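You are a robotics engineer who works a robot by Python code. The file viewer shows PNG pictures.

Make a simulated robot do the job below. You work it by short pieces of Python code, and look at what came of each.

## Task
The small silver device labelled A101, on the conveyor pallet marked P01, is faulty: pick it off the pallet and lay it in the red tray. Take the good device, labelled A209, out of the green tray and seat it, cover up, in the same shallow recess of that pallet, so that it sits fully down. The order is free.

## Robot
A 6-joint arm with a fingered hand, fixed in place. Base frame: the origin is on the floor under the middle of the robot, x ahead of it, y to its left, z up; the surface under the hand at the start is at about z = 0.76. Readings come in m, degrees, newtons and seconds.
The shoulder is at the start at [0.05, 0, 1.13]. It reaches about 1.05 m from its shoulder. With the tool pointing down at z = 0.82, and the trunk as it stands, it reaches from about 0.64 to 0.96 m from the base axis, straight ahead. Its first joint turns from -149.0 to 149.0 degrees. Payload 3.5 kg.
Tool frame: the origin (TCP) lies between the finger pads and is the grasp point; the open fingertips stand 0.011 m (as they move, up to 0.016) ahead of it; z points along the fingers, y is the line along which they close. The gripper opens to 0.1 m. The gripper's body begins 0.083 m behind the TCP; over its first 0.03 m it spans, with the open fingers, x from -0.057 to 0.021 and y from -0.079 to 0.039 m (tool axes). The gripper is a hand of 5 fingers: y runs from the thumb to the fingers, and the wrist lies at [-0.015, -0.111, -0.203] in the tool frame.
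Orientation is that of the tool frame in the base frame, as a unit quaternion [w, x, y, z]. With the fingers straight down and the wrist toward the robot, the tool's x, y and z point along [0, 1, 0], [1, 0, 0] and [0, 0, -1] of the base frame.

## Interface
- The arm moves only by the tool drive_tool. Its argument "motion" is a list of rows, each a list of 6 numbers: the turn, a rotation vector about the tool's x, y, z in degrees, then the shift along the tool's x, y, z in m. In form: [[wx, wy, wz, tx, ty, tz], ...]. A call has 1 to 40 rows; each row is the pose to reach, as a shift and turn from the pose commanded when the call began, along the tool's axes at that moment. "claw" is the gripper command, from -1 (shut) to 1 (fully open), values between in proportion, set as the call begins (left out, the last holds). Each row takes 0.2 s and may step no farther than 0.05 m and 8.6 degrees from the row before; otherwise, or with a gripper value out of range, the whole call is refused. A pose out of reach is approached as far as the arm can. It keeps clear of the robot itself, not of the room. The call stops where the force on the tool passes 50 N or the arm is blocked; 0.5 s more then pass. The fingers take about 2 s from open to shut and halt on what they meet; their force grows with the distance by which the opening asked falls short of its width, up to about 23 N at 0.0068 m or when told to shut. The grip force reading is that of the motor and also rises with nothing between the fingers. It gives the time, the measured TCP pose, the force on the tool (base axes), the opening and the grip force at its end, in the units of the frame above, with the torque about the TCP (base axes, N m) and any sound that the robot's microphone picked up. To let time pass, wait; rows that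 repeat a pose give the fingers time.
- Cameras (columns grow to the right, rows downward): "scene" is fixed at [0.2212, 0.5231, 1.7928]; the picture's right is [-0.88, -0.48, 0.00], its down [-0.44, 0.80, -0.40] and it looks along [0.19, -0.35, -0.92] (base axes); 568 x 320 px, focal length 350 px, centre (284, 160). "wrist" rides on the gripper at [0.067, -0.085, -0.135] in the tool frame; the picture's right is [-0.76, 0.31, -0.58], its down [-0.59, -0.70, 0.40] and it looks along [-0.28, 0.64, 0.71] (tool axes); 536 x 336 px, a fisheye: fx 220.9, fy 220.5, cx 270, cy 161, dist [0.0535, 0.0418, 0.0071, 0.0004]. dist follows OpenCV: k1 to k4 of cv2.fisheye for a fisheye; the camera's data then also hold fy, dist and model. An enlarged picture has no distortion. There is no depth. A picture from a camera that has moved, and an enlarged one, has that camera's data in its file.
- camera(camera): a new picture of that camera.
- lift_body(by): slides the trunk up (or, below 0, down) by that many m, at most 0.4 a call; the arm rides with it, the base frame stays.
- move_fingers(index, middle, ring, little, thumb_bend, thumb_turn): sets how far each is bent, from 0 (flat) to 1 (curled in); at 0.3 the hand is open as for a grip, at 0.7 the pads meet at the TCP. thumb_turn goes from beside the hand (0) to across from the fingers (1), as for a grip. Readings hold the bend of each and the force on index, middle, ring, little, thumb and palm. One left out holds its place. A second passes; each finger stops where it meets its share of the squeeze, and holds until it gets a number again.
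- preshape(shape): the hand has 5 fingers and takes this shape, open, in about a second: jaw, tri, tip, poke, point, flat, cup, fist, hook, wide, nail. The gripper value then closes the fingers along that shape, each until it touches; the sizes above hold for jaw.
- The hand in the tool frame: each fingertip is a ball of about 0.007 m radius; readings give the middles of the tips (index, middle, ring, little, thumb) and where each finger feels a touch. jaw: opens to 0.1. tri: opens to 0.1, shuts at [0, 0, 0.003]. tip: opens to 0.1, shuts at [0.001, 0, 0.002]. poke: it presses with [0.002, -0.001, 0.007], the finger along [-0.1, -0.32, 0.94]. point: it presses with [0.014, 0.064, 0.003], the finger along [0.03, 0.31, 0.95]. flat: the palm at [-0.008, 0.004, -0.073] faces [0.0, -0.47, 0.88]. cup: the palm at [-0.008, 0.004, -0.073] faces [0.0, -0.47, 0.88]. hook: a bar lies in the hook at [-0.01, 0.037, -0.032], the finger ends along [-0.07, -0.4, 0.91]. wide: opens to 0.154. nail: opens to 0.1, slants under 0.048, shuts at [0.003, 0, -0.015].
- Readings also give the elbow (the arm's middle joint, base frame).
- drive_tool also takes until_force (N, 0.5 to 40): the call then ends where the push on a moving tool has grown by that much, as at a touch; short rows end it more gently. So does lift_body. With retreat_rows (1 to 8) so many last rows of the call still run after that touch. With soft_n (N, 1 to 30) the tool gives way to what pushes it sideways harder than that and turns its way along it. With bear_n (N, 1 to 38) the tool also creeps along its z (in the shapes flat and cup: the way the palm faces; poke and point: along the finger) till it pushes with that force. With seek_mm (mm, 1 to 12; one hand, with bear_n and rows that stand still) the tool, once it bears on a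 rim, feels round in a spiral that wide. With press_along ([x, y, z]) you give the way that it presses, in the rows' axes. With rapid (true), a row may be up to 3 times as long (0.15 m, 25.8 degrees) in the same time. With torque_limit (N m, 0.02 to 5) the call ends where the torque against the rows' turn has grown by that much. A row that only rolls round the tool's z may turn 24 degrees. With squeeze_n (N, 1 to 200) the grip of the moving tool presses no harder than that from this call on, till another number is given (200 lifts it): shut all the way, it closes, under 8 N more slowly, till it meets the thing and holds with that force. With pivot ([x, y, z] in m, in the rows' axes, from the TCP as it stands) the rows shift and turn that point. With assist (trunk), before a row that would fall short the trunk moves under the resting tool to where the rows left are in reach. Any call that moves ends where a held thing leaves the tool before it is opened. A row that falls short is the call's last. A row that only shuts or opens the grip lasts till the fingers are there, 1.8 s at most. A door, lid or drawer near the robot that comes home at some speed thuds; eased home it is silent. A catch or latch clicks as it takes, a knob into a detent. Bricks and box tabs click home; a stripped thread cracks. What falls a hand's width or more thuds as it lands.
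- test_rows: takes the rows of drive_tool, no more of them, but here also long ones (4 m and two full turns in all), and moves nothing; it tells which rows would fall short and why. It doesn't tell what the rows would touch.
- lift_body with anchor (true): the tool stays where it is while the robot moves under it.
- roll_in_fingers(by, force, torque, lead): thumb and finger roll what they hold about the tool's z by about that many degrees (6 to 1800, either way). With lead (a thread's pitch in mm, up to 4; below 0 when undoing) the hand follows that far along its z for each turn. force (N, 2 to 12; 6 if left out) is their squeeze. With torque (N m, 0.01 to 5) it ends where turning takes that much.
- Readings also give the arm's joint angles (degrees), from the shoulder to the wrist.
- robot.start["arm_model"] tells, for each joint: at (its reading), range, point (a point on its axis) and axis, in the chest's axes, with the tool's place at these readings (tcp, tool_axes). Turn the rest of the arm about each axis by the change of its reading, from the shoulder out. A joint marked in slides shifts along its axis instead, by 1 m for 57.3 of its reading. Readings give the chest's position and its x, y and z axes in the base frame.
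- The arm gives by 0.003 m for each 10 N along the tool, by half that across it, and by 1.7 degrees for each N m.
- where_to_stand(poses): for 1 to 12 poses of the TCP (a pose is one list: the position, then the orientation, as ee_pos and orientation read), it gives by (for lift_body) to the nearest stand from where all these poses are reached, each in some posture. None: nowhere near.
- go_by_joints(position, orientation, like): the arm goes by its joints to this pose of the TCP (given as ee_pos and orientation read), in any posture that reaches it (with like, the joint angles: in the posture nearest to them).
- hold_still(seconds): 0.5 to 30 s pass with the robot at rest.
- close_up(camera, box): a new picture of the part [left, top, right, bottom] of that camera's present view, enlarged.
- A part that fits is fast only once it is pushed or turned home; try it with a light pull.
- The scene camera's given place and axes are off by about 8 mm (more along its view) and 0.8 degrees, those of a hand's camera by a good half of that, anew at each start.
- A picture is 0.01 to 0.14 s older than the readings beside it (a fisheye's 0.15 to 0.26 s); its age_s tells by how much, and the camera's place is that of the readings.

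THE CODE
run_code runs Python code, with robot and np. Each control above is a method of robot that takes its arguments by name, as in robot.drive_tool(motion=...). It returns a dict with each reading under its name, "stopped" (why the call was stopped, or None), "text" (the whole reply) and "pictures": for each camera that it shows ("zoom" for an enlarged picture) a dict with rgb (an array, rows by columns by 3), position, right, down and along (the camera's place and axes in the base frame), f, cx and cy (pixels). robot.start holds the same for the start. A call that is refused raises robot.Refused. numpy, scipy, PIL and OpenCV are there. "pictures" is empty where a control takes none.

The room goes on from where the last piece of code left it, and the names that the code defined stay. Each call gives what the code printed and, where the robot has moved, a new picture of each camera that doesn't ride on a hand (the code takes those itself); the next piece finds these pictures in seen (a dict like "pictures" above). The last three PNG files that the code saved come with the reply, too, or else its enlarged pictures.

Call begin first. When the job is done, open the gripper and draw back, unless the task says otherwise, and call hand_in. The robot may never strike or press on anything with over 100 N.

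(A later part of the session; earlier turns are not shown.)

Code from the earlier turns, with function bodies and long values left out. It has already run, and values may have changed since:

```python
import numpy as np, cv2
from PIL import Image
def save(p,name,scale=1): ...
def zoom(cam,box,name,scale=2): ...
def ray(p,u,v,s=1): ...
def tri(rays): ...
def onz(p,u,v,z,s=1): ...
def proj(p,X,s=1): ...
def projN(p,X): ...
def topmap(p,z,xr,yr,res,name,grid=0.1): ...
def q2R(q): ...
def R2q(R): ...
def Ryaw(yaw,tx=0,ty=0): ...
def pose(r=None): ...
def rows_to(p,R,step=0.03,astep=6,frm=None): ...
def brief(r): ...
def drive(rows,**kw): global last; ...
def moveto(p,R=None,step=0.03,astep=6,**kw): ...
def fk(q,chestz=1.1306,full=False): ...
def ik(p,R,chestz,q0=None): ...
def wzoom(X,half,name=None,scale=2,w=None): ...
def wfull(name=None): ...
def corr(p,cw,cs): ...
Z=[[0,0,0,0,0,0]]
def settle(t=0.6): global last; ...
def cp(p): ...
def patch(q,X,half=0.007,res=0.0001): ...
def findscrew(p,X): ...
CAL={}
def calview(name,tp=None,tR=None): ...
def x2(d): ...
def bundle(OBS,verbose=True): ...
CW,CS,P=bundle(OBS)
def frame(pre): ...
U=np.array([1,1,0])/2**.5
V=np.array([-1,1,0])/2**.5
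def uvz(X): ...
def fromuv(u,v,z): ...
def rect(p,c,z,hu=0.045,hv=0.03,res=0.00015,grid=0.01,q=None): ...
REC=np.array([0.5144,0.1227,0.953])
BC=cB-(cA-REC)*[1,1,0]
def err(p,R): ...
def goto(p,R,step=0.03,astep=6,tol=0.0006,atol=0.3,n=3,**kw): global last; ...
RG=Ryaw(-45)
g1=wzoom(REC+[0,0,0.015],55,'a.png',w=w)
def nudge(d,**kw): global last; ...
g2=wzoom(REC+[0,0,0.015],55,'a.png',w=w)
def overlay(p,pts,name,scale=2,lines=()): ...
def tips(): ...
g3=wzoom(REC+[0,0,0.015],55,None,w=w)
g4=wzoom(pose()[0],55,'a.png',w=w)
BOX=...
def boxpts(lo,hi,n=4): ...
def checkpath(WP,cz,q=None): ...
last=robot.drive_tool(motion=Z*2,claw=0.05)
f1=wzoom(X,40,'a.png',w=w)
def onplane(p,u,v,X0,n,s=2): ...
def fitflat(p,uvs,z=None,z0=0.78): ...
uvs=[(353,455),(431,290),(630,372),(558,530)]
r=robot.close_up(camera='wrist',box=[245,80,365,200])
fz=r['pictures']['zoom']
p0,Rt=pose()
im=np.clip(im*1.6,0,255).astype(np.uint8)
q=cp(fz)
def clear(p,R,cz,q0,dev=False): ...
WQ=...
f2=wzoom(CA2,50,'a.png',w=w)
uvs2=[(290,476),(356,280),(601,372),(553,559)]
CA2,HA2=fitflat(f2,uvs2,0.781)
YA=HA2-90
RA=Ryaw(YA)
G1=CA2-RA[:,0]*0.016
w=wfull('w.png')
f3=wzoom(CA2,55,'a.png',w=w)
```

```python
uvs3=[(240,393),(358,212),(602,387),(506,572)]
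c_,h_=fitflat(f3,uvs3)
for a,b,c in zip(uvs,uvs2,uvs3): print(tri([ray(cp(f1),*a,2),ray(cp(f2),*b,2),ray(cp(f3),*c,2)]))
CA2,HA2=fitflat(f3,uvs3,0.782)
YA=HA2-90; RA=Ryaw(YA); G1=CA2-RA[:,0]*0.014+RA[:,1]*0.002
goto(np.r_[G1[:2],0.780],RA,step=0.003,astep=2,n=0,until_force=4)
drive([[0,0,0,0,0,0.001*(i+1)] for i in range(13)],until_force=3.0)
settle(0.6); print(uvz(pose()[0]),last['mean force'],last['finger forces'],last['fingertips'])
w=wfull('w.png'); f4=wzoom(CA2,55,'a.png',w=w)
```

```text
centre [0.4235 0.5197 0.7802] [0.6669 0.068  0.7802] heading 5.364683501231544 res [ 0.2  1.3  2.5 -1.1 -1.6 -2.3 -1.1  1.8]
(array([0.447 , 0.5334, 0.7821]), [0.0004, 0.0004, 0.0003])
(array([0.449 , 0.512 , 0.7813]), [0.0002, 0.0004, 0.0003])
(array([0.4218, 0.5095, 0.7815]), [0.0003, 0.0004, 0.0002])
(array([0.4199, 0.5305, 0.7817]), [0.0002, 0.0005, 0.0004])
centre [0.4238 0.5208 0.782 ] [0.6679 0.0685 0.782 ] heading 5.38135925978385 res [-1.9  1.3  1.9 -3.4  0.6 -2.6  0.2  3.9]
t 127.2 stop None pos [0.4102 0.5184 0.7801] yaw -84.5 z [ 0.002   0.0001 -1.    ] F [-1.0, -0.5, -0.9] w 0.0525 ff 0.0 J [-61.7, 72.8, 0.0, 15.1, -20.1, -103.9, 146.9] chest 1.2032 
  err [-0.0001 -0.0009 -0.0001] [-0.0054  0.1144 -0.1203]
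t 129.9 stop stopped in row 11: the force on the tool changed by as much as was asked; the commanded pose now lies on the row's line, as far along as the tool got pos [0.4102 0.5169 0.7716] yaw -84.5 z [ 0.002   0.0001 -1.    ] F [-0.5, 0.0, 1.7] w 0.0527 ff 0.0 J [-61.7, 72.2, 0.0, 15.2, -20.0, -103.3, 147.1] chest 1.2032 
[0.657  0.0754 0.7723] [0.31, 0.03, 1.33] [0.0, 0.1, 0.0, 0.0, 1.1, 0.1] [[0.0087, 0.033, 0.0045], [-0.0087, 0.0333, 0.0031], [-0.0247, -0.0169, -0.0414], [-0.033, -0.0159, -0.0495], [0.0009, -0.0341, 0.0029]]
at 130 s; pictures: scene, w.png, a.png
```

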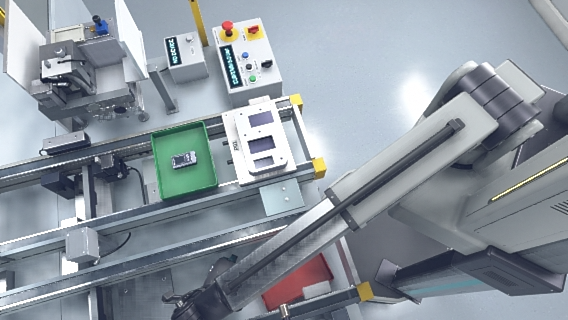

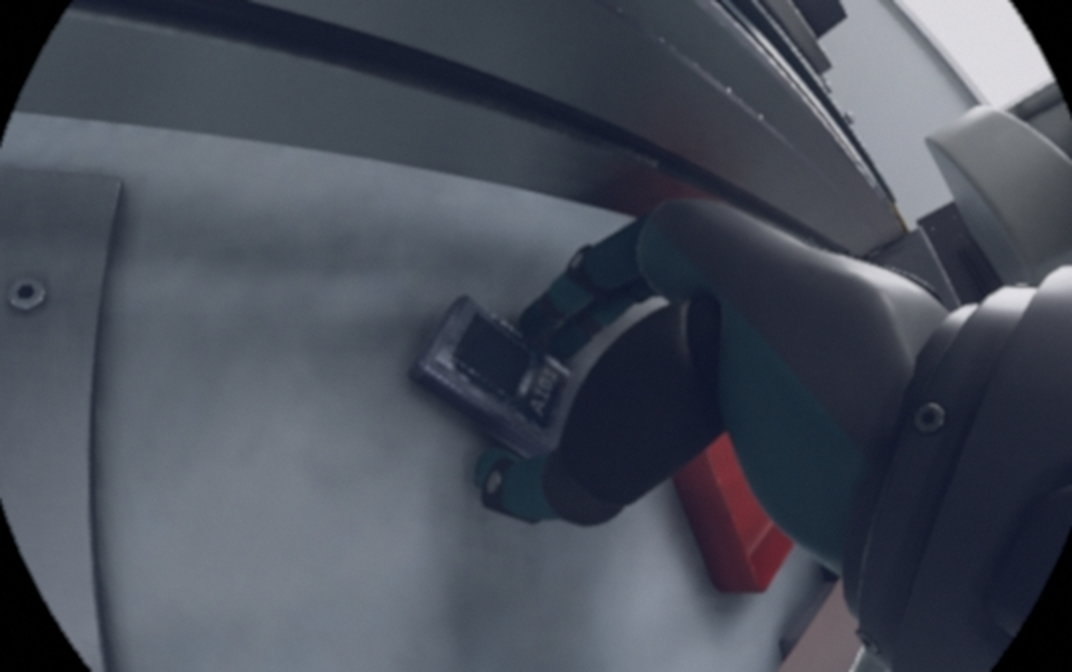

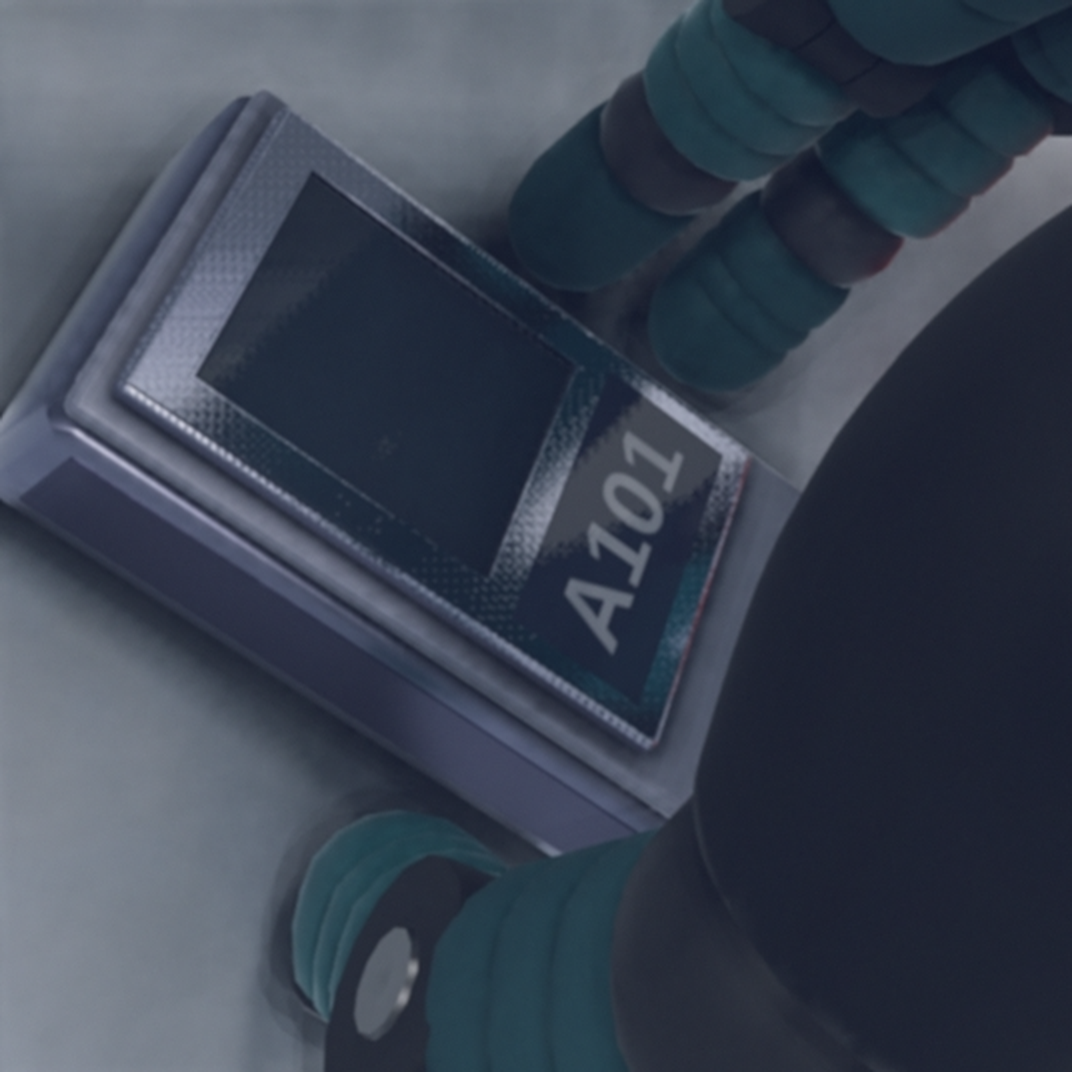

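```python
nudge([0,0,0.0006])
last=robot.drive_tool(motion=Z*4,claw=-1,squeeze_n=12); settle(0.8); brief(last); print(last['finger forces'],last['fingertips'],last['mean force'])
def handzoom(name=None):
    r=robot.close_up(camera='wrist',box=[205,135,315,245]); p=r['pictures']['zoom']; p['tool']=pose()
    if name: Image.fromarray(np.clip(np.array(Image.fromarray(p['rgb']).resize((1072,1072),Image.LANCZOS))*1.3,0,255).astype(np.uint8)).save(name)
    return p
h1=handzoom('a.png'); print(last['text'])
```

```text
t 131.6 stop None pos [0.4115 0.5174 0.7729] yaw -84.5 z [ 0.002   0.0001 -1.    ] F [0.9, -0.6, -0.5] w 0.0523 ff 0.0 J [-61.7, 72.2, 0.0, 15.2, -20.1, -103.4, 147.1] chest 1.2032 
t 134.5 stop None pos [0.4115 0.5173 0.7728] yaw -84.5 z [ 0.002   0.0001 -1.    ] F [0.0, 0.7, 0.0] w 0.0316 ff 12.1 J [-61.7, 72.2, 0.0, 15.2, -20.1, -103.4, 147.1] chest 1.2032 
[5.7, 5.4, 0.1, 0.0, 10.9, 0.0] [[0.0087, 0.0213, 0.0046], [-0.0085, 0.0208, 0.0033], [-0.0224, -0.0193, -0.0543], [-0.0316, -0.0171, -0.0626], [-0.0008, -0.0255, 0.0036]] [-0.08, -0.23, 0.28]
time: 134.5
ee_pos: [0.4115, 0.5173, 0.7728]
orientation: [0.0, 0.999, 0.048, 0.001]
force: [0.0, 0.7, 0.0]
mean force: [-0.08, -0.23, 0.28]
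torque: [0.0, -0.01, -0.03]
grip_width: 0.0316
finger_force: 12.1
shape: tri
bend: [0.59, 0.59, 1.0, 1.0, 0.56, 1.0]
finger forces: [5.7, 5.4, 0.1, 0.0, 10.9, 0.0]
fingertips: [[0.0087, 0.0213, 0.0046], [-0.0085, 0.0208, 0.0033], [-0.0224, -0.0193, -0.0543], [-0.0316, -0.0171, -0.0626], [-0.0008, -0.0255, 0.0036]]
touch: [[0.0087, 0.0162, 0.0043], [-0.0085, 0.0161, 0.0032], -, -, [-0.0007, -0.0201, 0.0028]]
joint angles: [-61.7, 72.2, 0.0, 15.2, -20.1, -103.4, 147.1]
elbow: [0.3396, 0.5402, 1.0058]
trunk travel left (down, up): [-0.699, 0.011]
chest position: [-0.0011, 0.0029, 1.2032]
chest axes: [[1.0, 0.0, 0.0011], [0.0, 1.0, -0.002], [-0.0011, 0.002, 1.0]]
at 135 s; pictures: scene, a.png
```

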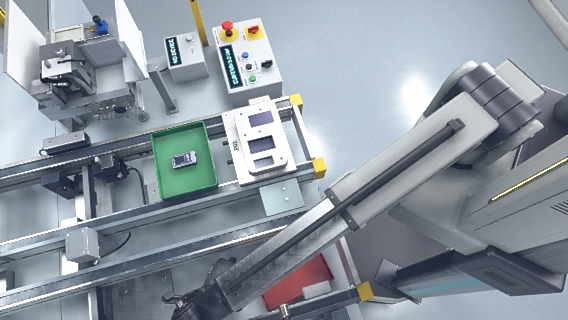

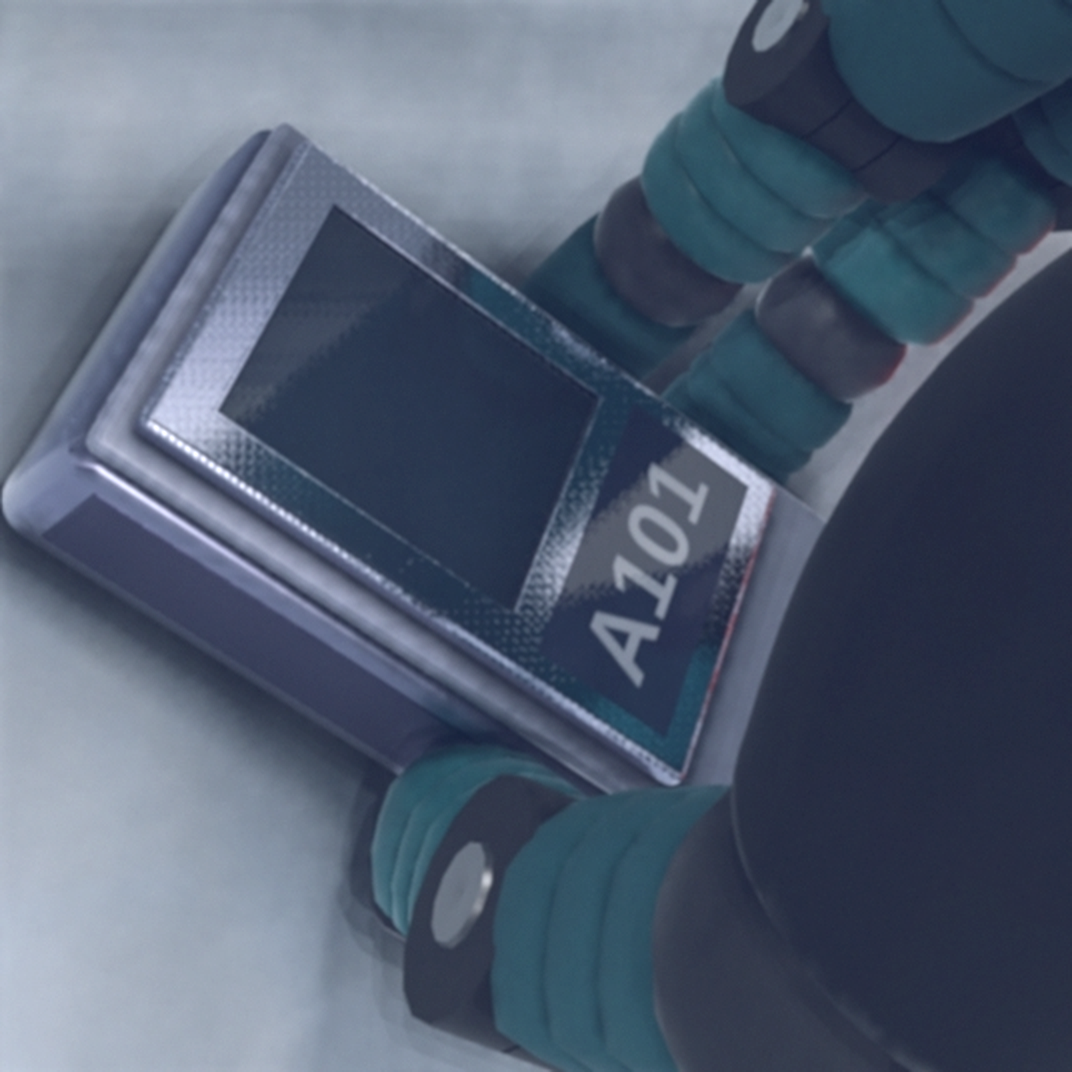

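```python
for k,pp in list(CAL.items()):
    a=pp[0]; t,Rt=a['tool']; print(k,Rt.T@(a['position']-t))
for a in (g1,g2,g3,g4,f1,f2,f3,f4,h1): t,Rt=a['tool']; print(Rt.T@(a['position']-t))
nudge([0,0,0.002])
goto(fromuv(0.655,0.100,0.775),Ryaw(-100),step=0.004,astep=2,n=0,until_force=4)
settle(0.5); print(last['text'])
h2=handzoom('a.png'); w=wfull('w.png')
```

```text
k1 [ 0.0666 -0.0844 -0.1349]
k2 [ 0.0675 -0.0878 -0.1349]
k3 [ 0.0684 -0.0844 -0.1363]
k4 [ 0.0665 -0.0869 -0.1352]
k5 [ 0.0655 -0.085  -0.1362]
k6 [ 0.0663 -0.0831 -0.136 ]
k7 [ 0.0662 -0.0855 -0.1339]
[ 0.0669 -0.0862 -0.1348]
[ 0.0673 -0.0862 -0.1344]
[ 0.0674 -0.0861 -0.1344]
[ 0.0666 -0.0854 -0.1347]
[ 0.0674 -0.0865 -0.1358]
[ 0.0663 -0.0849 -0.1348]
[ 0.0677 -0.0856 -0.1339]
[ 0.0676 -0.0844 -0.1341]
[ 0.067  -0.0852 -0.1339]
t 135.6 stop None pos [0.4125 0.5182 0.7742] yaw -84.5 z [ 0.002   0.0001 -1.    ] F [-0.8, -0.4, -0.4] w 0.0316 ff 11.9 J [-61.7, 72.4, 0.0, 15.2, -20.1, -103.5, 147.0] chest 1.2032 
t 138.1 stop None pos [0.3912 0.5331 0.7748] yaw -100.0 z [-0.0035  0.0063 -1.    ] F [-0.4, 0.4, -0.7] w 0.0316 ff 12.4 J [-61.6, 72.9, 0.0, 16.2, -11.1, -107.8, 161.5] chest 1.2032 
  err [0.0012 0.0008 0.0002] [-0.3625 -0.1984 -0.0158]
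time: 138.6
ee_pos: [0.3912, 0.5332, 0.7748]
orientation: [-0.003, 0.996, -0.087, -0.002]
force: [0.6, 0.3, -0.5]
mean force: [0.23, -0.03, -0.45]
torque: [0.04, 0.01, 0.02]
grip_width: 0.0316
finger_force: 11.5
shape: tri
bend: [0.59, 0.59, 1.0, 1.0, 0.56, 1.0]
finger forces: [5.6, 5.4, 0.0, 0.0, 10.9, 0.0]
fingertips: [[0.0087, 0.0213, 0.0046], [-0.0085, 0.0208, 0.0033], [-0.0224, -0.0193, -0.0543], [-0.0316, -0.0171, -0.0626], [-0.0008, -0.0255, 0.0036]]
touch: [[0.0089, 0.0158, 0.0037], [-0.0089, 0.016, 0.0027], -, -, [0.0001, -0.0199, 0.0032]]
joint angles: [-61.6, 72.9, 0.0, 16.2, -11.1, -107.7, 161.5]
elbow: [0.3511, 0.5589, 1.0083]
trunk travel left (down, up): [-0.699, 0.011]
chest position: [-0.0011, 0.003, 1.2032]
chest axes: [[1.0, 0.0, 0.0011], [0.0, 1.0, -0.002], [-0.0011, 0.002, 1.0]]
at 139 s; pictures: scene, a.png, w.png
```

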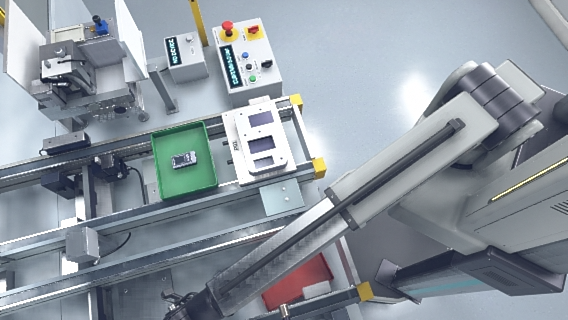

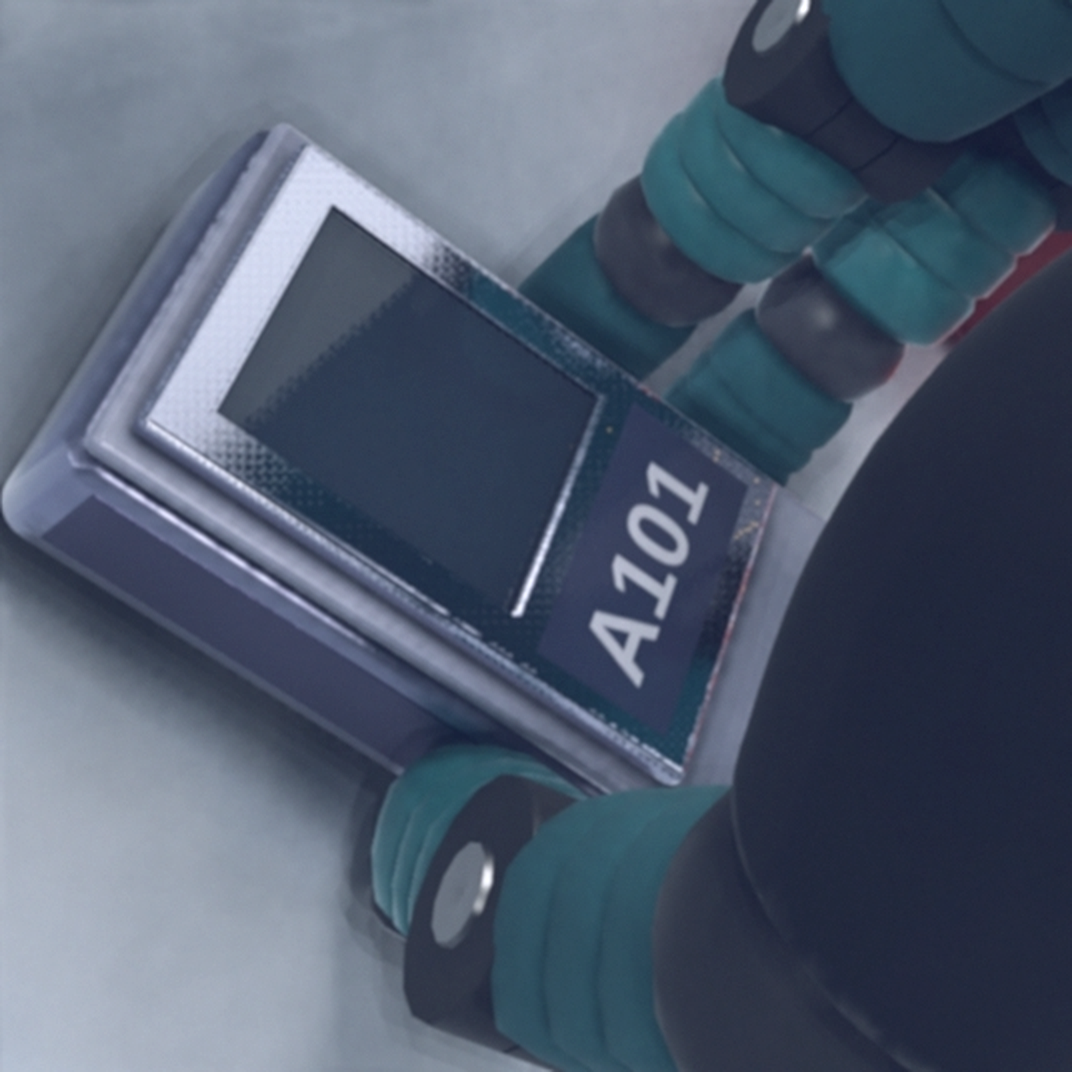

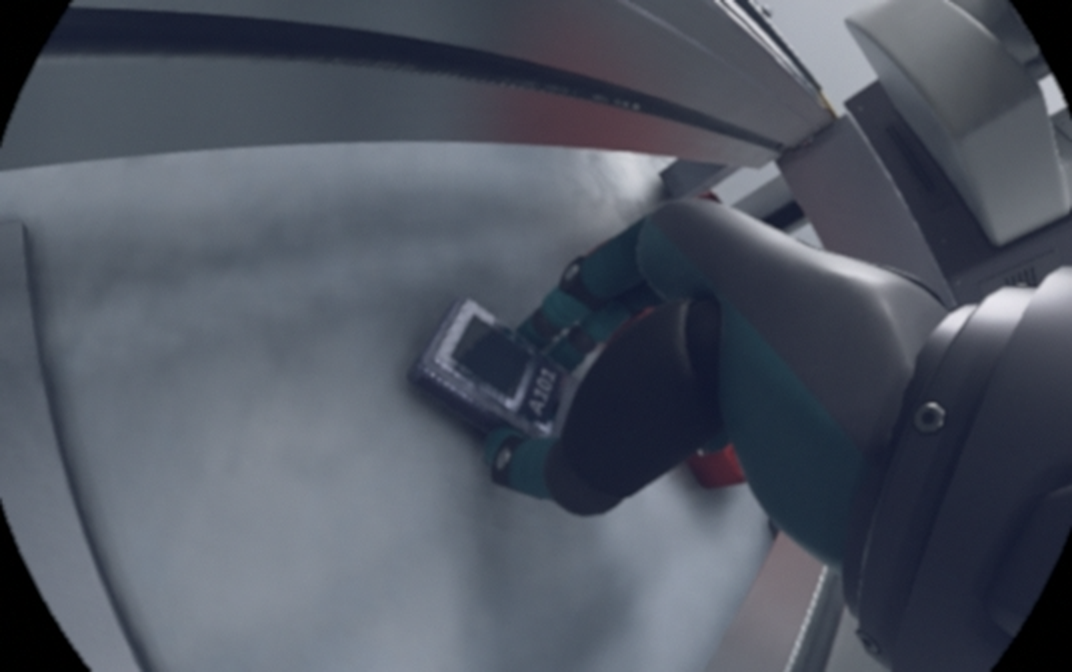

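```python
def shift(a,b,box=(95,90,310,320)):
    ga=cv2.cvtColor(a['rgb'],cv2.COLOR_RGB2GRAY).astype(np.float32); gb=cv2.cvtColor(b['rgb'],cv2.COLOR_RGB2GRAY).astype(np.float32)
    x0,y0,x1,y1=box; m=cv2.matchTemplate(gb[y0-25:y1+25,x0-25:x1+25],ga[y0:y1,x0:x1],cv2.TM_CCOEFF_NORMED); _,mx,_,loc=cv2.minMaxLoc(m); return np.array(loc)-25,round(mx,2)
LB=(290,228,360,348)
WR=[pose(),(fromuv(0.655,0.100,0.815),Ryaw(-100)),(fromuv(0.50,0.102,0.815),Ryaw(-100)),(fromuv(0.50,0.102,0.776),Ryaw(-100))]
del BOX['tray']
checkpath(WR,1.203)
goto(*WR[1],step=0.005,n=0,until_force=4)
settle(1.0); h3_=handzoom(); print(shift(h2,h3_,LB),last['grip_width'],last['finger forces'])
w=wfull('w.png')
print('red corner (far side, near end)',uvz(P['red4']))
```

```text
[0.6541 0.1003 0.7881] [ -61.7   73.8    0.    16.1  -11.4 -108.9  161.3] True [(0.017, 'far', 'neck'), (0.017, 'wall', 'wrist'), (0.034, 'near', 'index')]
[0.6546 0.1001 0.8017] [ -61.7   74.8    0.    16.   -11.6 -110.   161.2] True [(0.017, 'wall', 'wrist'), (0.021, 'far', 'neck'), (0.033, 'near', 'index')]
[0.655 0.1   0.815] [ -61.7   75.8    0.    15.8  -11.7 -111.   161. ] True [(0.017, 'wall', 'wrist'), (0.026, 'far', 'neck'), (0.033, 'near', 'index')]
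[0.6038 0.1007 0.815 ] [ -63.    74.8    0.    13.1  -10.9 -110.3  162.5] True [(0.016, 'wall', 'wrist'), (0.026, 'far', 'neck'), (0.034, 'near', 'index')]
[0.5511 0.1013 0.815 ] [ -64.5   73.7    0.    10.4   -9.9 -109.4  164.2] True [(0.015, 'wall', 'wrist'), (0.025, 'far', 'neck'), (0.035, 'near', 'index')]
[0.5   0.102 0.815] [ -66.2   72.5    0.     7.8   -8.7 -108.5  166.2] True [(0.015, 'wall', 'wrist'), (0.023, 'block', 'little'), (0.024, 'far', 'neck')]
[0.5    0.102  0.8021] [ -66.2   71.3    0.     8.    -8.7 -107.4  166.4] True [(0.015, 'wall', 'wrist'), (0.017, 'block', 'little'), (0.019, 'far', 'neck')]
[0.5    0.102  0.7889] [ -66.2   70.2    0.     8.2   -8.6 -106.2  166.5] True [(0.014, 'block', 'little'), (0.015, 'far', 'neck'), (0.015, 'wall', 'wrist')]
[0.5   0.102 0.776] [ -66.2   69.1    0.     8.5   -8.6 -105.1  166.7] True [(0.01, 'far', 'neck'), (0.014, 'block', 'little'), (0.015, 'wall', 'wrist')]
t 141.6 stop None pos [0.3912 0.5326 0.8153] yaw -100.2 z [ 0.004  -0.0004 -1.    ] F [1.3, -1.1, -0.6] w 0.0322 ff 12.1 J [-61.7, 75.9, 0.0, 15.7, -11.7, -110.9, 161.0] chest 1.2032 
  err [ 0.0012  0.0013 -0.0003] [0.02   0.2283 0.2125]
(array([-2, -1]), 0.97) 0.0322 [5.6, 5.3, 0.1, 0.0, 10.9, 0.1]
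red corner (far side, near end) [0.5636 0.1951 0.7896]
at 143 s; pictures: scene, w.png
```

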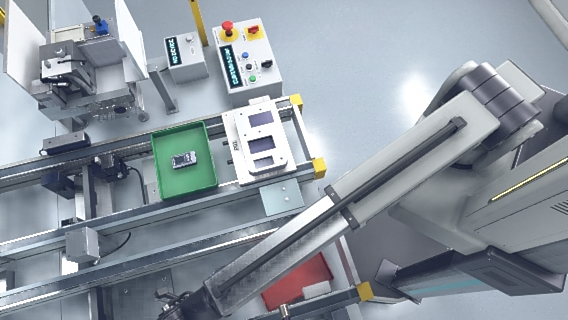

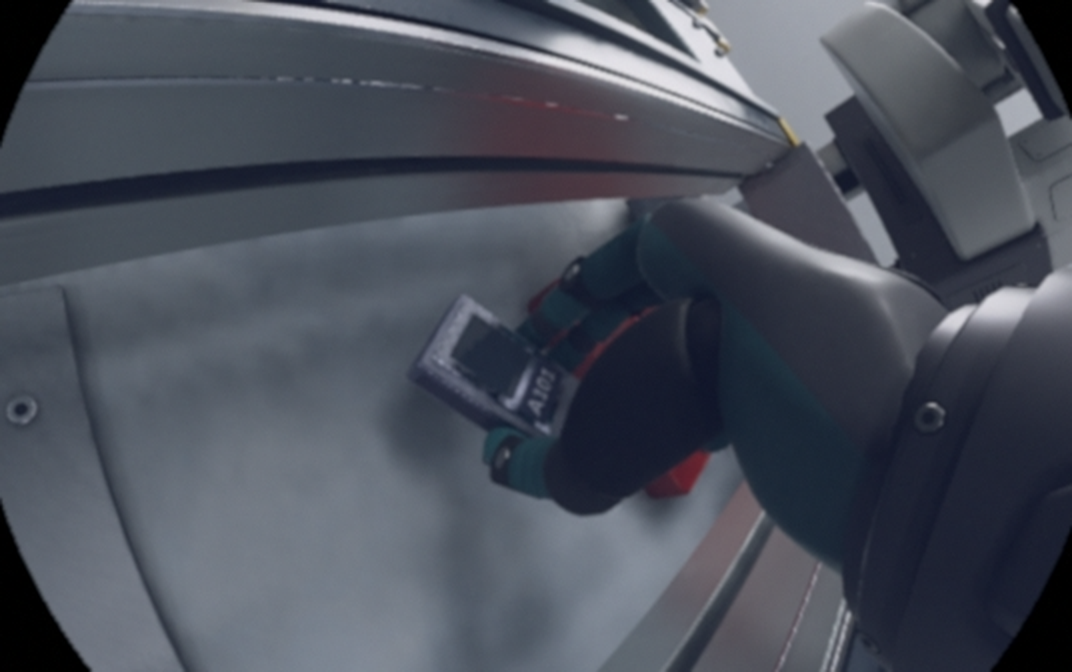

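```python
goto(fromuv(0.497,0.100,0.813),Ryaw(-100),step=0.006,n=0,until_force=4)
h4=handzoom(); print(shift(h2,h4,LB),last['grip_width'],last['finger forces'],uvz(pose()[0]))
w=wfull()
p0,Rt=pose(); dc=p0+Rt@np.array([0.013,-0.002,0])
overlay(w,[],'w.png',lines=[([np.r_[(dc+Rt[:,0]*a*0.031+Rt[:,1]*b*0.0175)[:2],0.762] for a,b in ((1,1),(1,-1),(-1,-1),(-1,1))],(255,255,0))])
```

```text
t 149.7 stop None pos [0.2819 0.423  0.8136] yaw -100.1 z [-0.0047 -0.0076 -1.    ] F [-0.8, 0.5, -1.1] w 0.0279 ff 12.1 J [-66.0, 72.3, 0.0, 7.8, -8.7, -108.6, 165.9] chest 1.2032 
  err [-0.0012 -0.0009 -0.0006] [ 0.4367 -0.2683  0.0983]
(array([-6,  1]), 0.97) 0.0279 [5.2, 5.6, 0.0, 0.0, 10.7, 0.0] [0.4984 0.0998 0.8136]
at 150 s; pictures: scene, w.png
```

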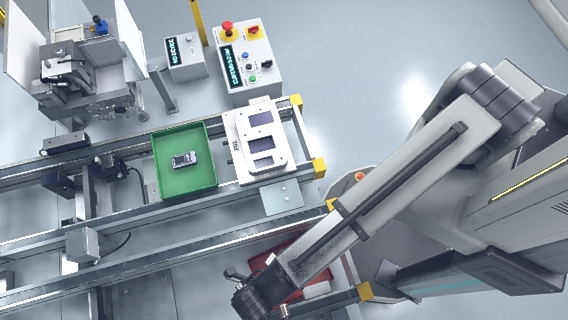

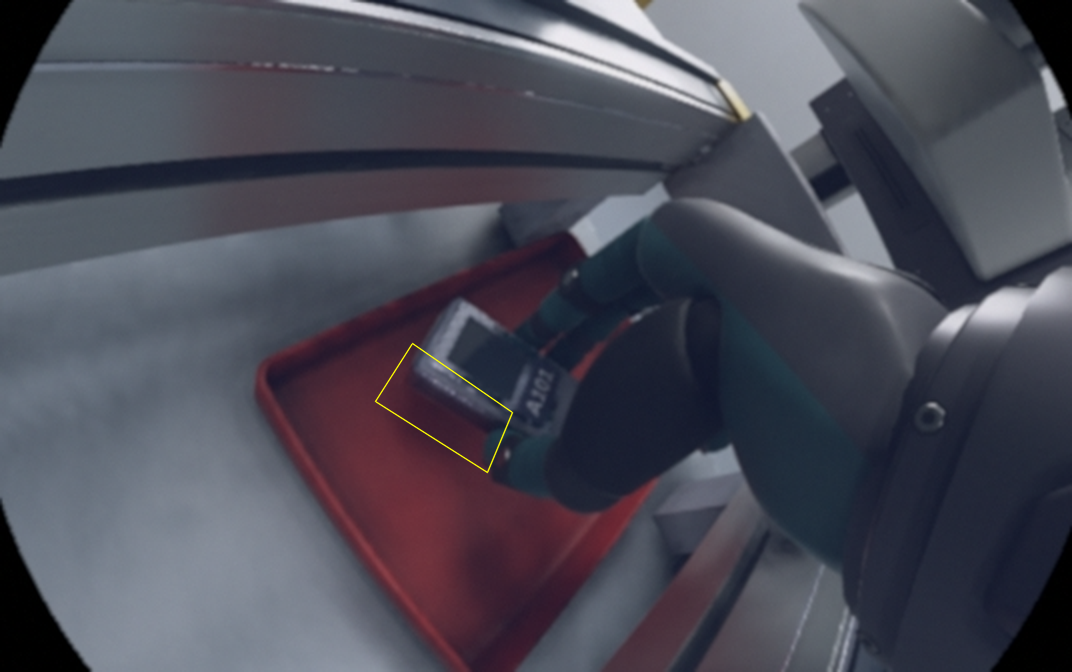

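```python
print(last['text'])
drive([[0,0,0,0,0,0.009*(i+1)] for i in range(3)])
drive([[0,0,0,0,0,0.002*(i+1)] for i in range(8)],until_force=3)
settle(0.5); print(last['text'])
h5=handzoom('a.png'); w=wfull('w.png'); print(shift(h2,h5,LB))
```

```text
time: 149.7
ee_pos: [0.2819, 0.423, 0.8136]
orientation: [0.004, 0.996, -0.088, -0.002]
force: [-0.8, 0.5, -1.1]
mean force: [-0.07, -0.06, -0.66]
torque: [0.0, 0.01, -0.02]
grip_width: 0.0279
finger_force: 12.1
shape: tri
bend: [0.59, 0.59, 1.0, 1.0, 0.57, 1.0]
finger forces: [5.2, 5.6, 0.0, 0.0, 10.7, 0.0]
fingertips: [[0.0087, 0.0213, 0.0046], [-0.0083, 0.0206, 0.0028], [-0.023, -0.0207, -0.0548], [-0.0316, -0.0171, -0.0626], [-0.0008, -0.0255, 0.0036]]
touch: [[0.009, 0.0158, 0.0038], [-0.008, 0.0165, 0.0035], -, -, [0.0, -0.0202, 0.0035]]
joint angles: [-66.0, 72.3, 0.0, 7.8, -8.7, -108.6, 165.9]
elbow: [0.2502, 0.4511, 1.0471]
trunk travel left (down, up): [-0.699, 0.011]
chest position: [-0.0014, 0.0027, 1.2032]
chest axes: [[1.0, 0.0, 0.0013], [0.0, 1.0, -0.0018], [-0.0013, 0.0018, 1.0]]
t 150.7 stop None pos [0.2789 0.4234 0.7868] yaw -100.1 z [-0.0047 -0.0076 -1.    ] F [-0.3, -0.6, -0.9] w 0.0288 ff 11.8 J [-66.1, 69.9, 0.0, 8.2, -8.5, -106.2, 166.4] chest 1.2032 
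t 152.6 stop stopped in row 7: the force on the tool changed by as much as was asked; the commanded pose now lies on the row's line, as far along as the tool got pos [0.2815 0.4213 0.7781] yaw -100.2 z [-0.0004 -0.004  -1.    ] F [-0.1, 0.4, 0.1] w 0.0291 ff 12.4 J [-66.1, 69.1, 0.0, 8.4, -8.5, -105.4, 166.5] chest 1.2032 
time: 153.1
ee_pos: [0.282, 0.4216, 0.7778]
orientation: [0.002, 0.996, -0.089, 0.0]
force: [-0.4, 0.7, -0.5]
mean force: [-0.08, -0.29, 0.6]
torque: [0.0, -0.03, -0.01]
grip_width: 0.0291
finger_force: 12.5
shape: tri
bend: [0.59, 0.59, 1.0, 1.0, 0.57, 1.0]
finger forces: [5.9, 5.4, 0.0, 0.0, 11.7, 0.1]
fingertips: [[0.0071, 0.0211, 0.0039], [-0.0084, 0.0211, 0.0035], [-0.023, -0.0207, -0.0548], [-0.0316, -0.0171, -0.0626], [-0.0008, -0.0255, 0.0036]]
touch: [[0.0083, 0.0155, 0.0046], [-0.0086, 0.0162, 0.0024], -, -, [0.0001, -0.0198, 0.0042]]
joint angles: [-66.0, 69.1, 0.0, 8.4, -8.5, -105.4, 166.5]
elbow: [0.249, 0.4509, 1.0185]
trunk travel left (down, up): [-0.699, 0.011]
chest position: [-0.0015, 0.0026, 1.2033]
chest axes: [[1.0, 0.0, 0.0014], [0.0, 1.0, -0.0018], [-0.0014, 0.0018, 1.0]]
(array([-1,  2]), 0.97)
at 153 s; pictures: scene, a.png, w.png
```

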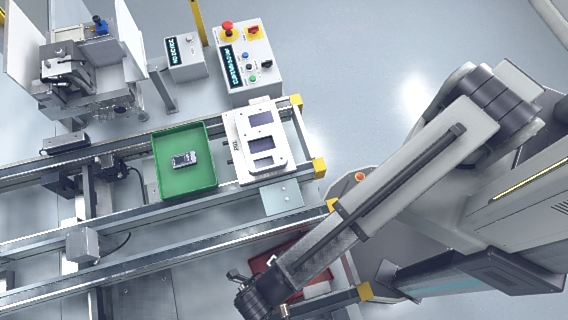

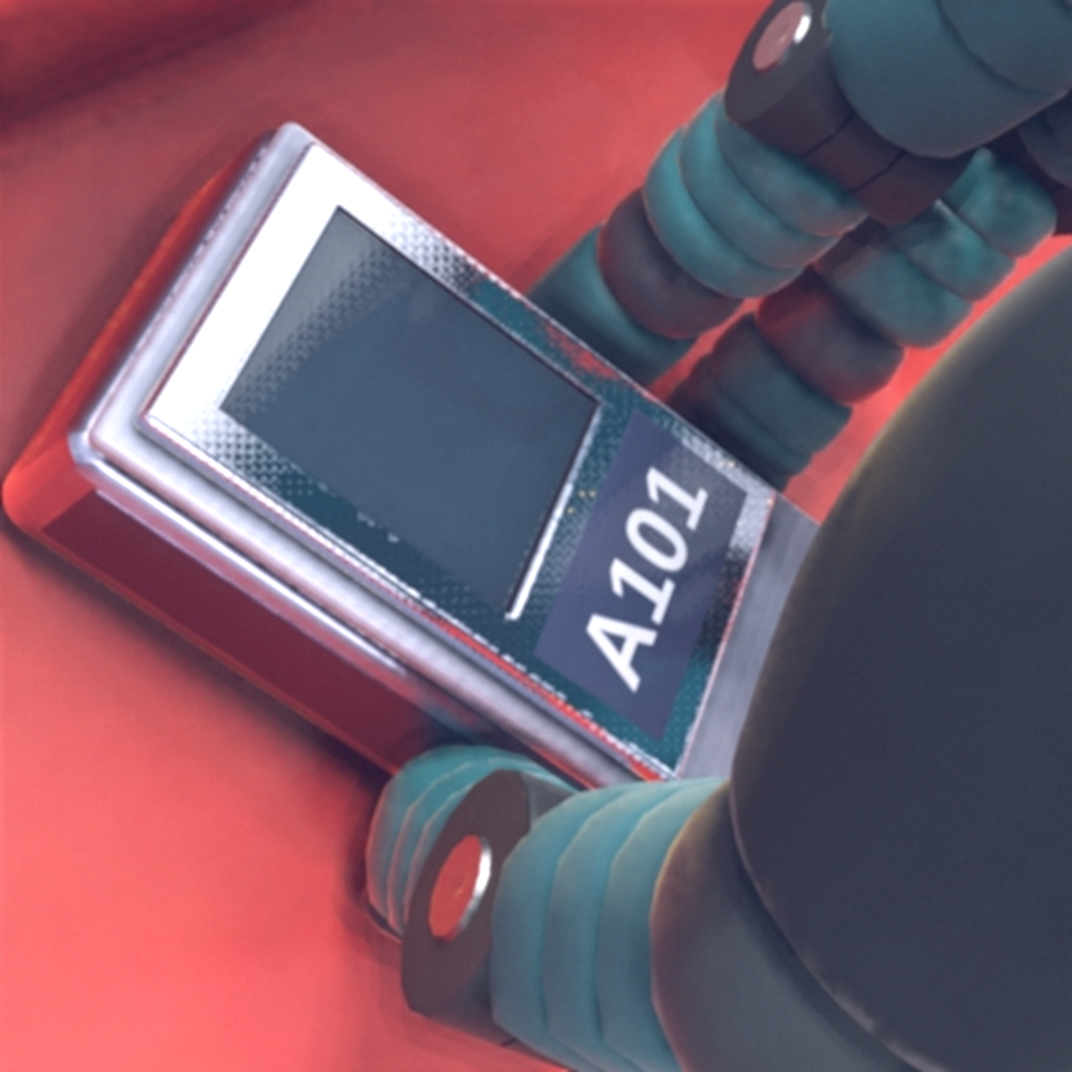

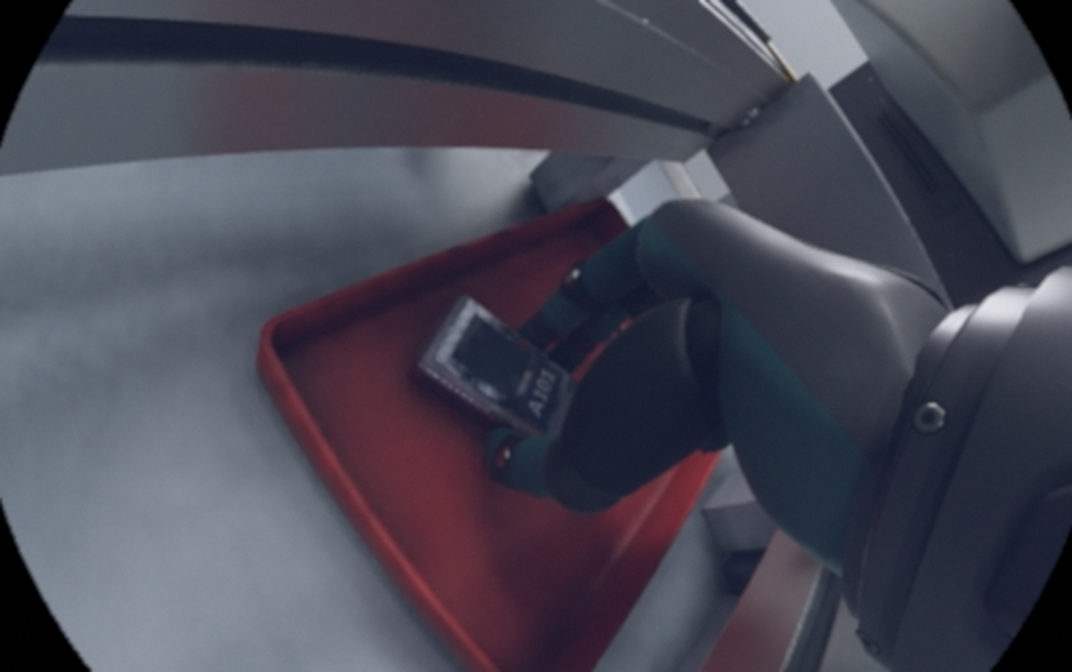

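```python
last=robot.drive_tool(motion=Z*4,claw=0.0); settle(0.5); brief(last); print(last['finger forces'])
goto(fromuv(0.50,0.098,0.822),Ryaw(-100),step=0.005,n=0,until_force=4)
w=wfull('w.png')
WB=[pose(),(fromuv(0.62,0.095,0.826),Ryaw(-100)),(fromuv(0.667,0.094,0.85),Ryaw(-100,6)),(fromuv(0.667,0.09,0.96),Ryaw(-100,11)),(fromuv(0.65,0.0,1.0),Ryaw(-80,12))]
checkpath(WB,1.203)
```

```text
t 155.8 stop None pos [0.2812 0.4239 0.7768] yaw -100.1 z [-0.0027 -0.0078 -1.    ] F [-0.3, -0.3, 0.4] w 0.0505 ff 0.2 J [-66.0, 69.1, 0.0, 8.4, -8.5, -105.4, 166.4] chest 1.2032 
[0.0, 0.1, 0.0, 0.1, 0.0, 0.0]
t 158.6 stop None pos [0.2842 0.4233 0.8209] yaw -100.1 z [-0.0058  0.0025 -1.    ] F [-0.3, -0.6, 0.5] w 0.0505 ff 0.1 J [-65.7, 73.0, 0.0, 7.6, -8.6, -108.9, 165.5] chest 1.2032 
  err [ 0.0001 -0.0005  0.0011] [-0.1441 -0.3325  0.0983]
[0.5398 0.0973 0.8226] [ -64.4   74.1    0.     9.6   -9.7 -109.8  164.1] True [(0.021, 'wall', 'wrist'), (0.031, 'near', 'index'), (0.032, 'far', 'neck')]
[0.5805 0.0961 0.8243] [ -63.2   75.1    0.    11.7  -10.6 -110.6  162.6] True [(0.021, 'wall', 'wrist'), (0.029, 'near', 'index'), (0.033, 'far', 'neck')]
[0.62  0.095 0.826] [ -62.1   76.     0.    13.7  -11.5 -111.2  161.4] True [(0.022, 'wall', 'wrist'), (0.028, 'near', 'index'), (0.035, 'far', 'neck')]
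[0.6355 0.0947 0.8339] [ -61.6   77.     0.    14.   -11.2 -110.3  160.8] True [(0.026, 'wall', 'wrist'), (0.028, 'near', 'index'), (0.041, 'far', 'neck')]
[0.6515 0.0943 0.8421] [ -61.    78.1    0.    14.3  -10.9 -109.3  160.3] True [(0.027, 'near', 'index'), (0.031, 'wall', 'wrist'), (0.041, 'stub', 'arm')]
[0.667 0.094 0.85 ] [ -60.4   79.     0.    14.6  -10.5 -108.3  159.7] True [(0.026, 'near', 'index'), (0.036, 'wall', 'wrist'), (0.043, 'stub', 'arm')]
[0.667  0.0927 0.8863] [ -60.2   82.     0.    13.9  -10.2 -109.6  159.1] True [(0.024, 'near', 'index'), (0.04, 'stub', 'arm'), (0.04, 'wall', 'wrist')]
[0.667  0.0913 0.9237] [ -59.9   85.1    0.    13.3   -9.9 -111.   158.5] True [(0.035, 'near', 'index'), (0.043, 'stub', 'arm'), (0.045, 'wall', 'wrist')]
[0.667 0.09  0.96 ] [ -59.6   88.1    0.    12.8   -9.6 -112.4  157.9] True [(0.05, 'wall', 'wrist'), (0.051, 'stub', 'arm'), (0.053, 'near', 'index')]
[0.6614 0.0603 0.9732] [ -57.8   89.2    0.    11.7  -13.  -111.6  148.8] True [(0.049, 'near', 'index'), (0.071, 'stub', 'arm'), (0.076, 'wall', 'wrist')]
[0.6556 0.0297 0.9868] [ -55.8   90.4    0.    10.7  -16.2 -110.2  139.5] True [(0.061, 'near', 'index'), (0.093, 'stub', 'arm'), (0.098, 'conv1', 'index')]
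[0.65 0.   1.  ] [ -53.7   91.6    0.     9.6  -18.9 -108.5  130.3] True [(0.074, 'near', 'mid'), (0.079, 'conv1', 'index'), (0.1, 'pallet', 'mid')]
at 159 s; pictures: scene, w.png
```

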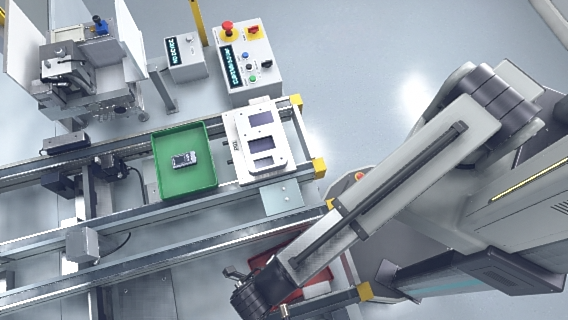

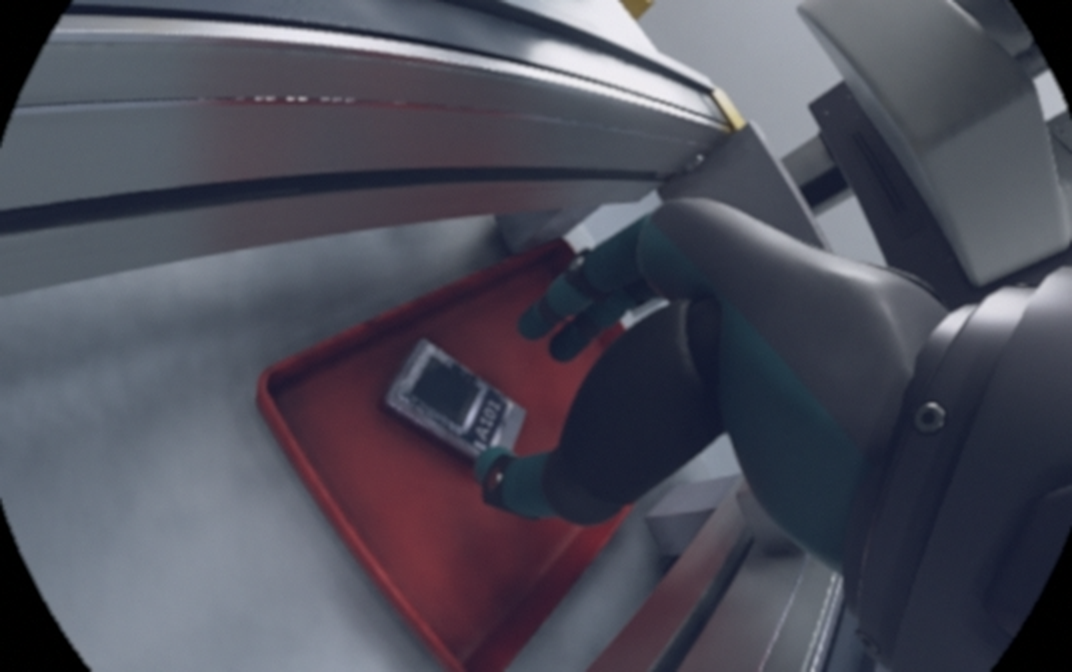

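```python
for wp in WB[1:]:
    goto(*wp,step=0.008,astep=3,n=0,until_force=5)
goto([0.62,0.33,1.01],Ryaw(-45),step=0.02,astep=4,n=0)
zoom('scene',[230,210,380,320],'c.png');
```

```text
t 164.4 stop None pos [0.3701 0.5053 0.8264] yaw -100.1 z [ 0.0045  0.0056 -1.    ] F [-0.1, -0.5, 0.9] w 0.0505 ff 0.1 J [-62.1, 76.0, 0.0, 13.6, -11.3, -111.0, 161.5] chest 1.2032 
  err [ 0.0011  0.0003 -0.0004] [-0.3225  0.2583  0.0983]
t 167.6 stop None pos [0.4055 0.5381 0.8518] yaw -99.5 z [ 0.0166  0.1029 -0.9946] F [-0.1, 0.4, 0.0] w 0.0509 ff 0.1 J [-60.4, 79.2, 0.0, 14.7, -10.7, -108.4, 159.2] chest 1.2032 
  err [-0.0003  0.     -0.0018] [ 0.0131 -0.0413 -0.4652]
t 172.8 stop None pos [0.4074 0.5348 0.9594] yaw -100.0 z [ 0.0297  0.1793 -0.9833] F [-0.5, -0.4, 0.5] w 0.0509 ff 0.1 J [-59.5, 88.1, 0.0, 12.8, -9.5, -112.7, 157.8] chest 1.2032 
  err [0.0006 0.0005 0.0006] [ 0.4998 -0.2014  0.0135]
t 177.7 stop None pos [0.4593 0.4595 0.9989] yaw -80.4 z [-0.0292  0.2052 -0.9783] F [0.2, 0.3, 0.0] w 0.0509 ff 0.1 J [-53.5, 91.5, 0.0, 9.6, -18.8, -108.3, 130.8] chest 1.2032 
  err [0.0003 0.0001 0.0011] [-0.0091  0.3108  0.4572]
t 180.8 stop None pos [0.619  0.3295 1.0091] yaw -45.0 z [-0.0049  0.0066 -1.    ] F [0.0, -0.6, 0.0] w 0.0509 ff 0.0 J [-39.4, 90.9, 0.0, 8.3, -36.2, -87.4, 84.9] chest 1.2035 
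  err [0.001  0.0005 0.0009] [-0.3795 -0.2812 -0.0282]
at 181 s; pictures: scene, c.png
```

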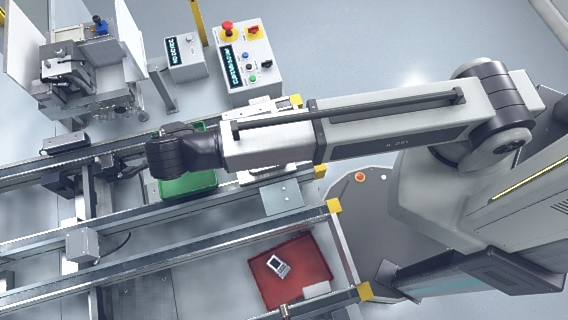

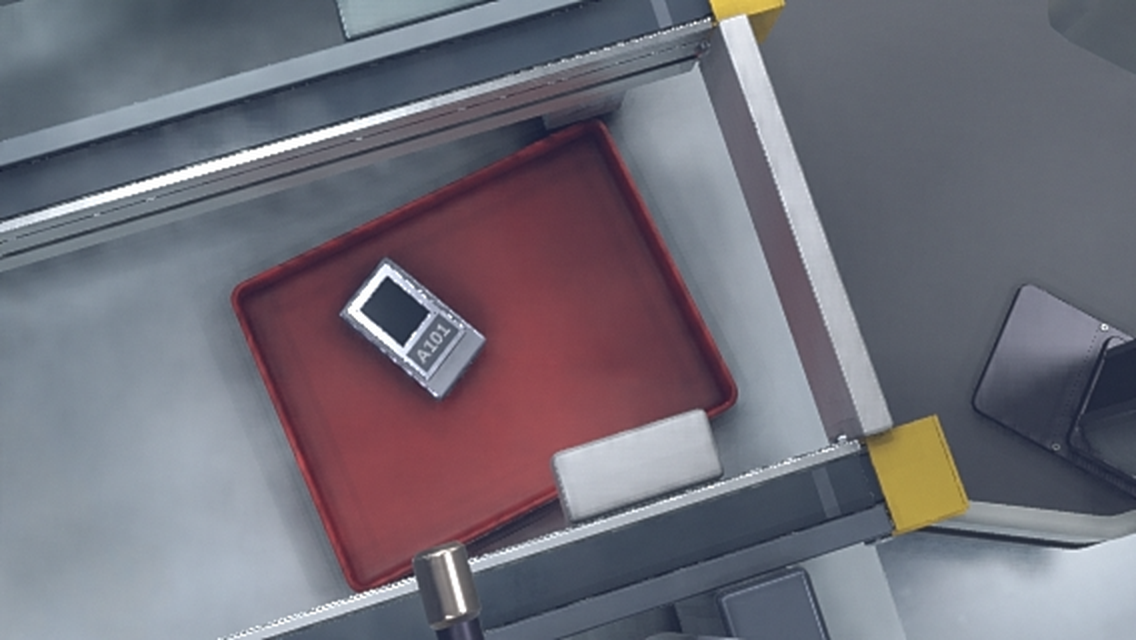

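```python
BOX['conv1']=([0.31,-0.33,0.82],[3,-0.1,0.908]); BOX['green']=([0.6,-0.335,0.9],[0.76,-0.13,0.935])
for cz in (0.92,0.94):
    print(clear(np.array([BC[0],BC[1],0.915]),RG,cz,np.array([-37.5,107.6,0.,10.8,-37.3,-99.6,73.3])))
    print(clear(np.array([REC[0],REC[1],0.962]),RG,cz,np.array([-27,120,0.,1,-37.3,-103,60])))
last=robot.lift_body(by=-0.285,anchor=True); settle(); brief(last)
goto([0.535,0.125,1.01],RG,step=0.02,n=0)
settle(0.5); w=wfull('w.png'); e1=wzoom([0.52,0.135,0.953],62,None,w=w)
RC=[REC+U*a*0.0332+V*b*0.0196 for a,b in ((1,1),(1,-1),(-1,-1),(-1,1))]
overlay(e1,RC+[P[s] for s in ('s1','s2','s3','s4')],'a.png')
```

```text
(array([-37.2, 107.3,   0. ,  10.6, -37.2, -99.1,  73.4]), np.True_, [(-0.012, 'green', 'thumb'), (-0.007, 'conv1', 'thumb'), (0.01, 'pallet', 'arm')])
(array([ -26.9,  120.2,    0. ,    0.4,  -36.2, -103.8,   57.8]), np.True_, [(-0.006, 'pallet', 'thumb'), (0.04, 'conv1', 'thumb'), (0.104, 'near', 'arm')])
(array([-37.2, 105.6,   0. ,  10.3, -37.1, -97.8,  74.4]), np.True_, [(-0.012, 'green', 'thumb'), (-0.007, 'conv1', 'thumb'), (0.018, 'pallet', 'arm')])
(array([ -26.9,  118.1,    0. ,   -0.2,  -35.9, -102.2,   59.1]), False, [(-0.006, 'pallet', 'thumb'), (0.04, 'conv1', 'thumb'), (0.113, 'near', 'arm')])
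t 186.3 stop None pos [0.6193 0.3296 1.0093] yaw -45.0 z [-0.0049  0.0066 -1.    ] F [0.3, 0.2, -0.2] w 0.0509 ff 0.2 J [-39.4, 115.3, 0.0, 12.1, -38.1, -106.9, 70.1] chest 0.9185 
t 190.1 stop None pos [0.5388 0.1257 1.0105] yaw -44.8 z [ 0.0008 -0.0018 -1.    ] F [-0.3, -0.3, -0.5] w 0.0509 ff 0.0 J [-25.7, 123.5, 0.0, 3.0, -36.1, -106.0, 54.9] chest 0.9185 
  err [-0.0038 -0.0007 -0.0005] [ 0.1059  0.0439 -0.178 ]
at 191 s; pictures: scene, w.png, a.png
```

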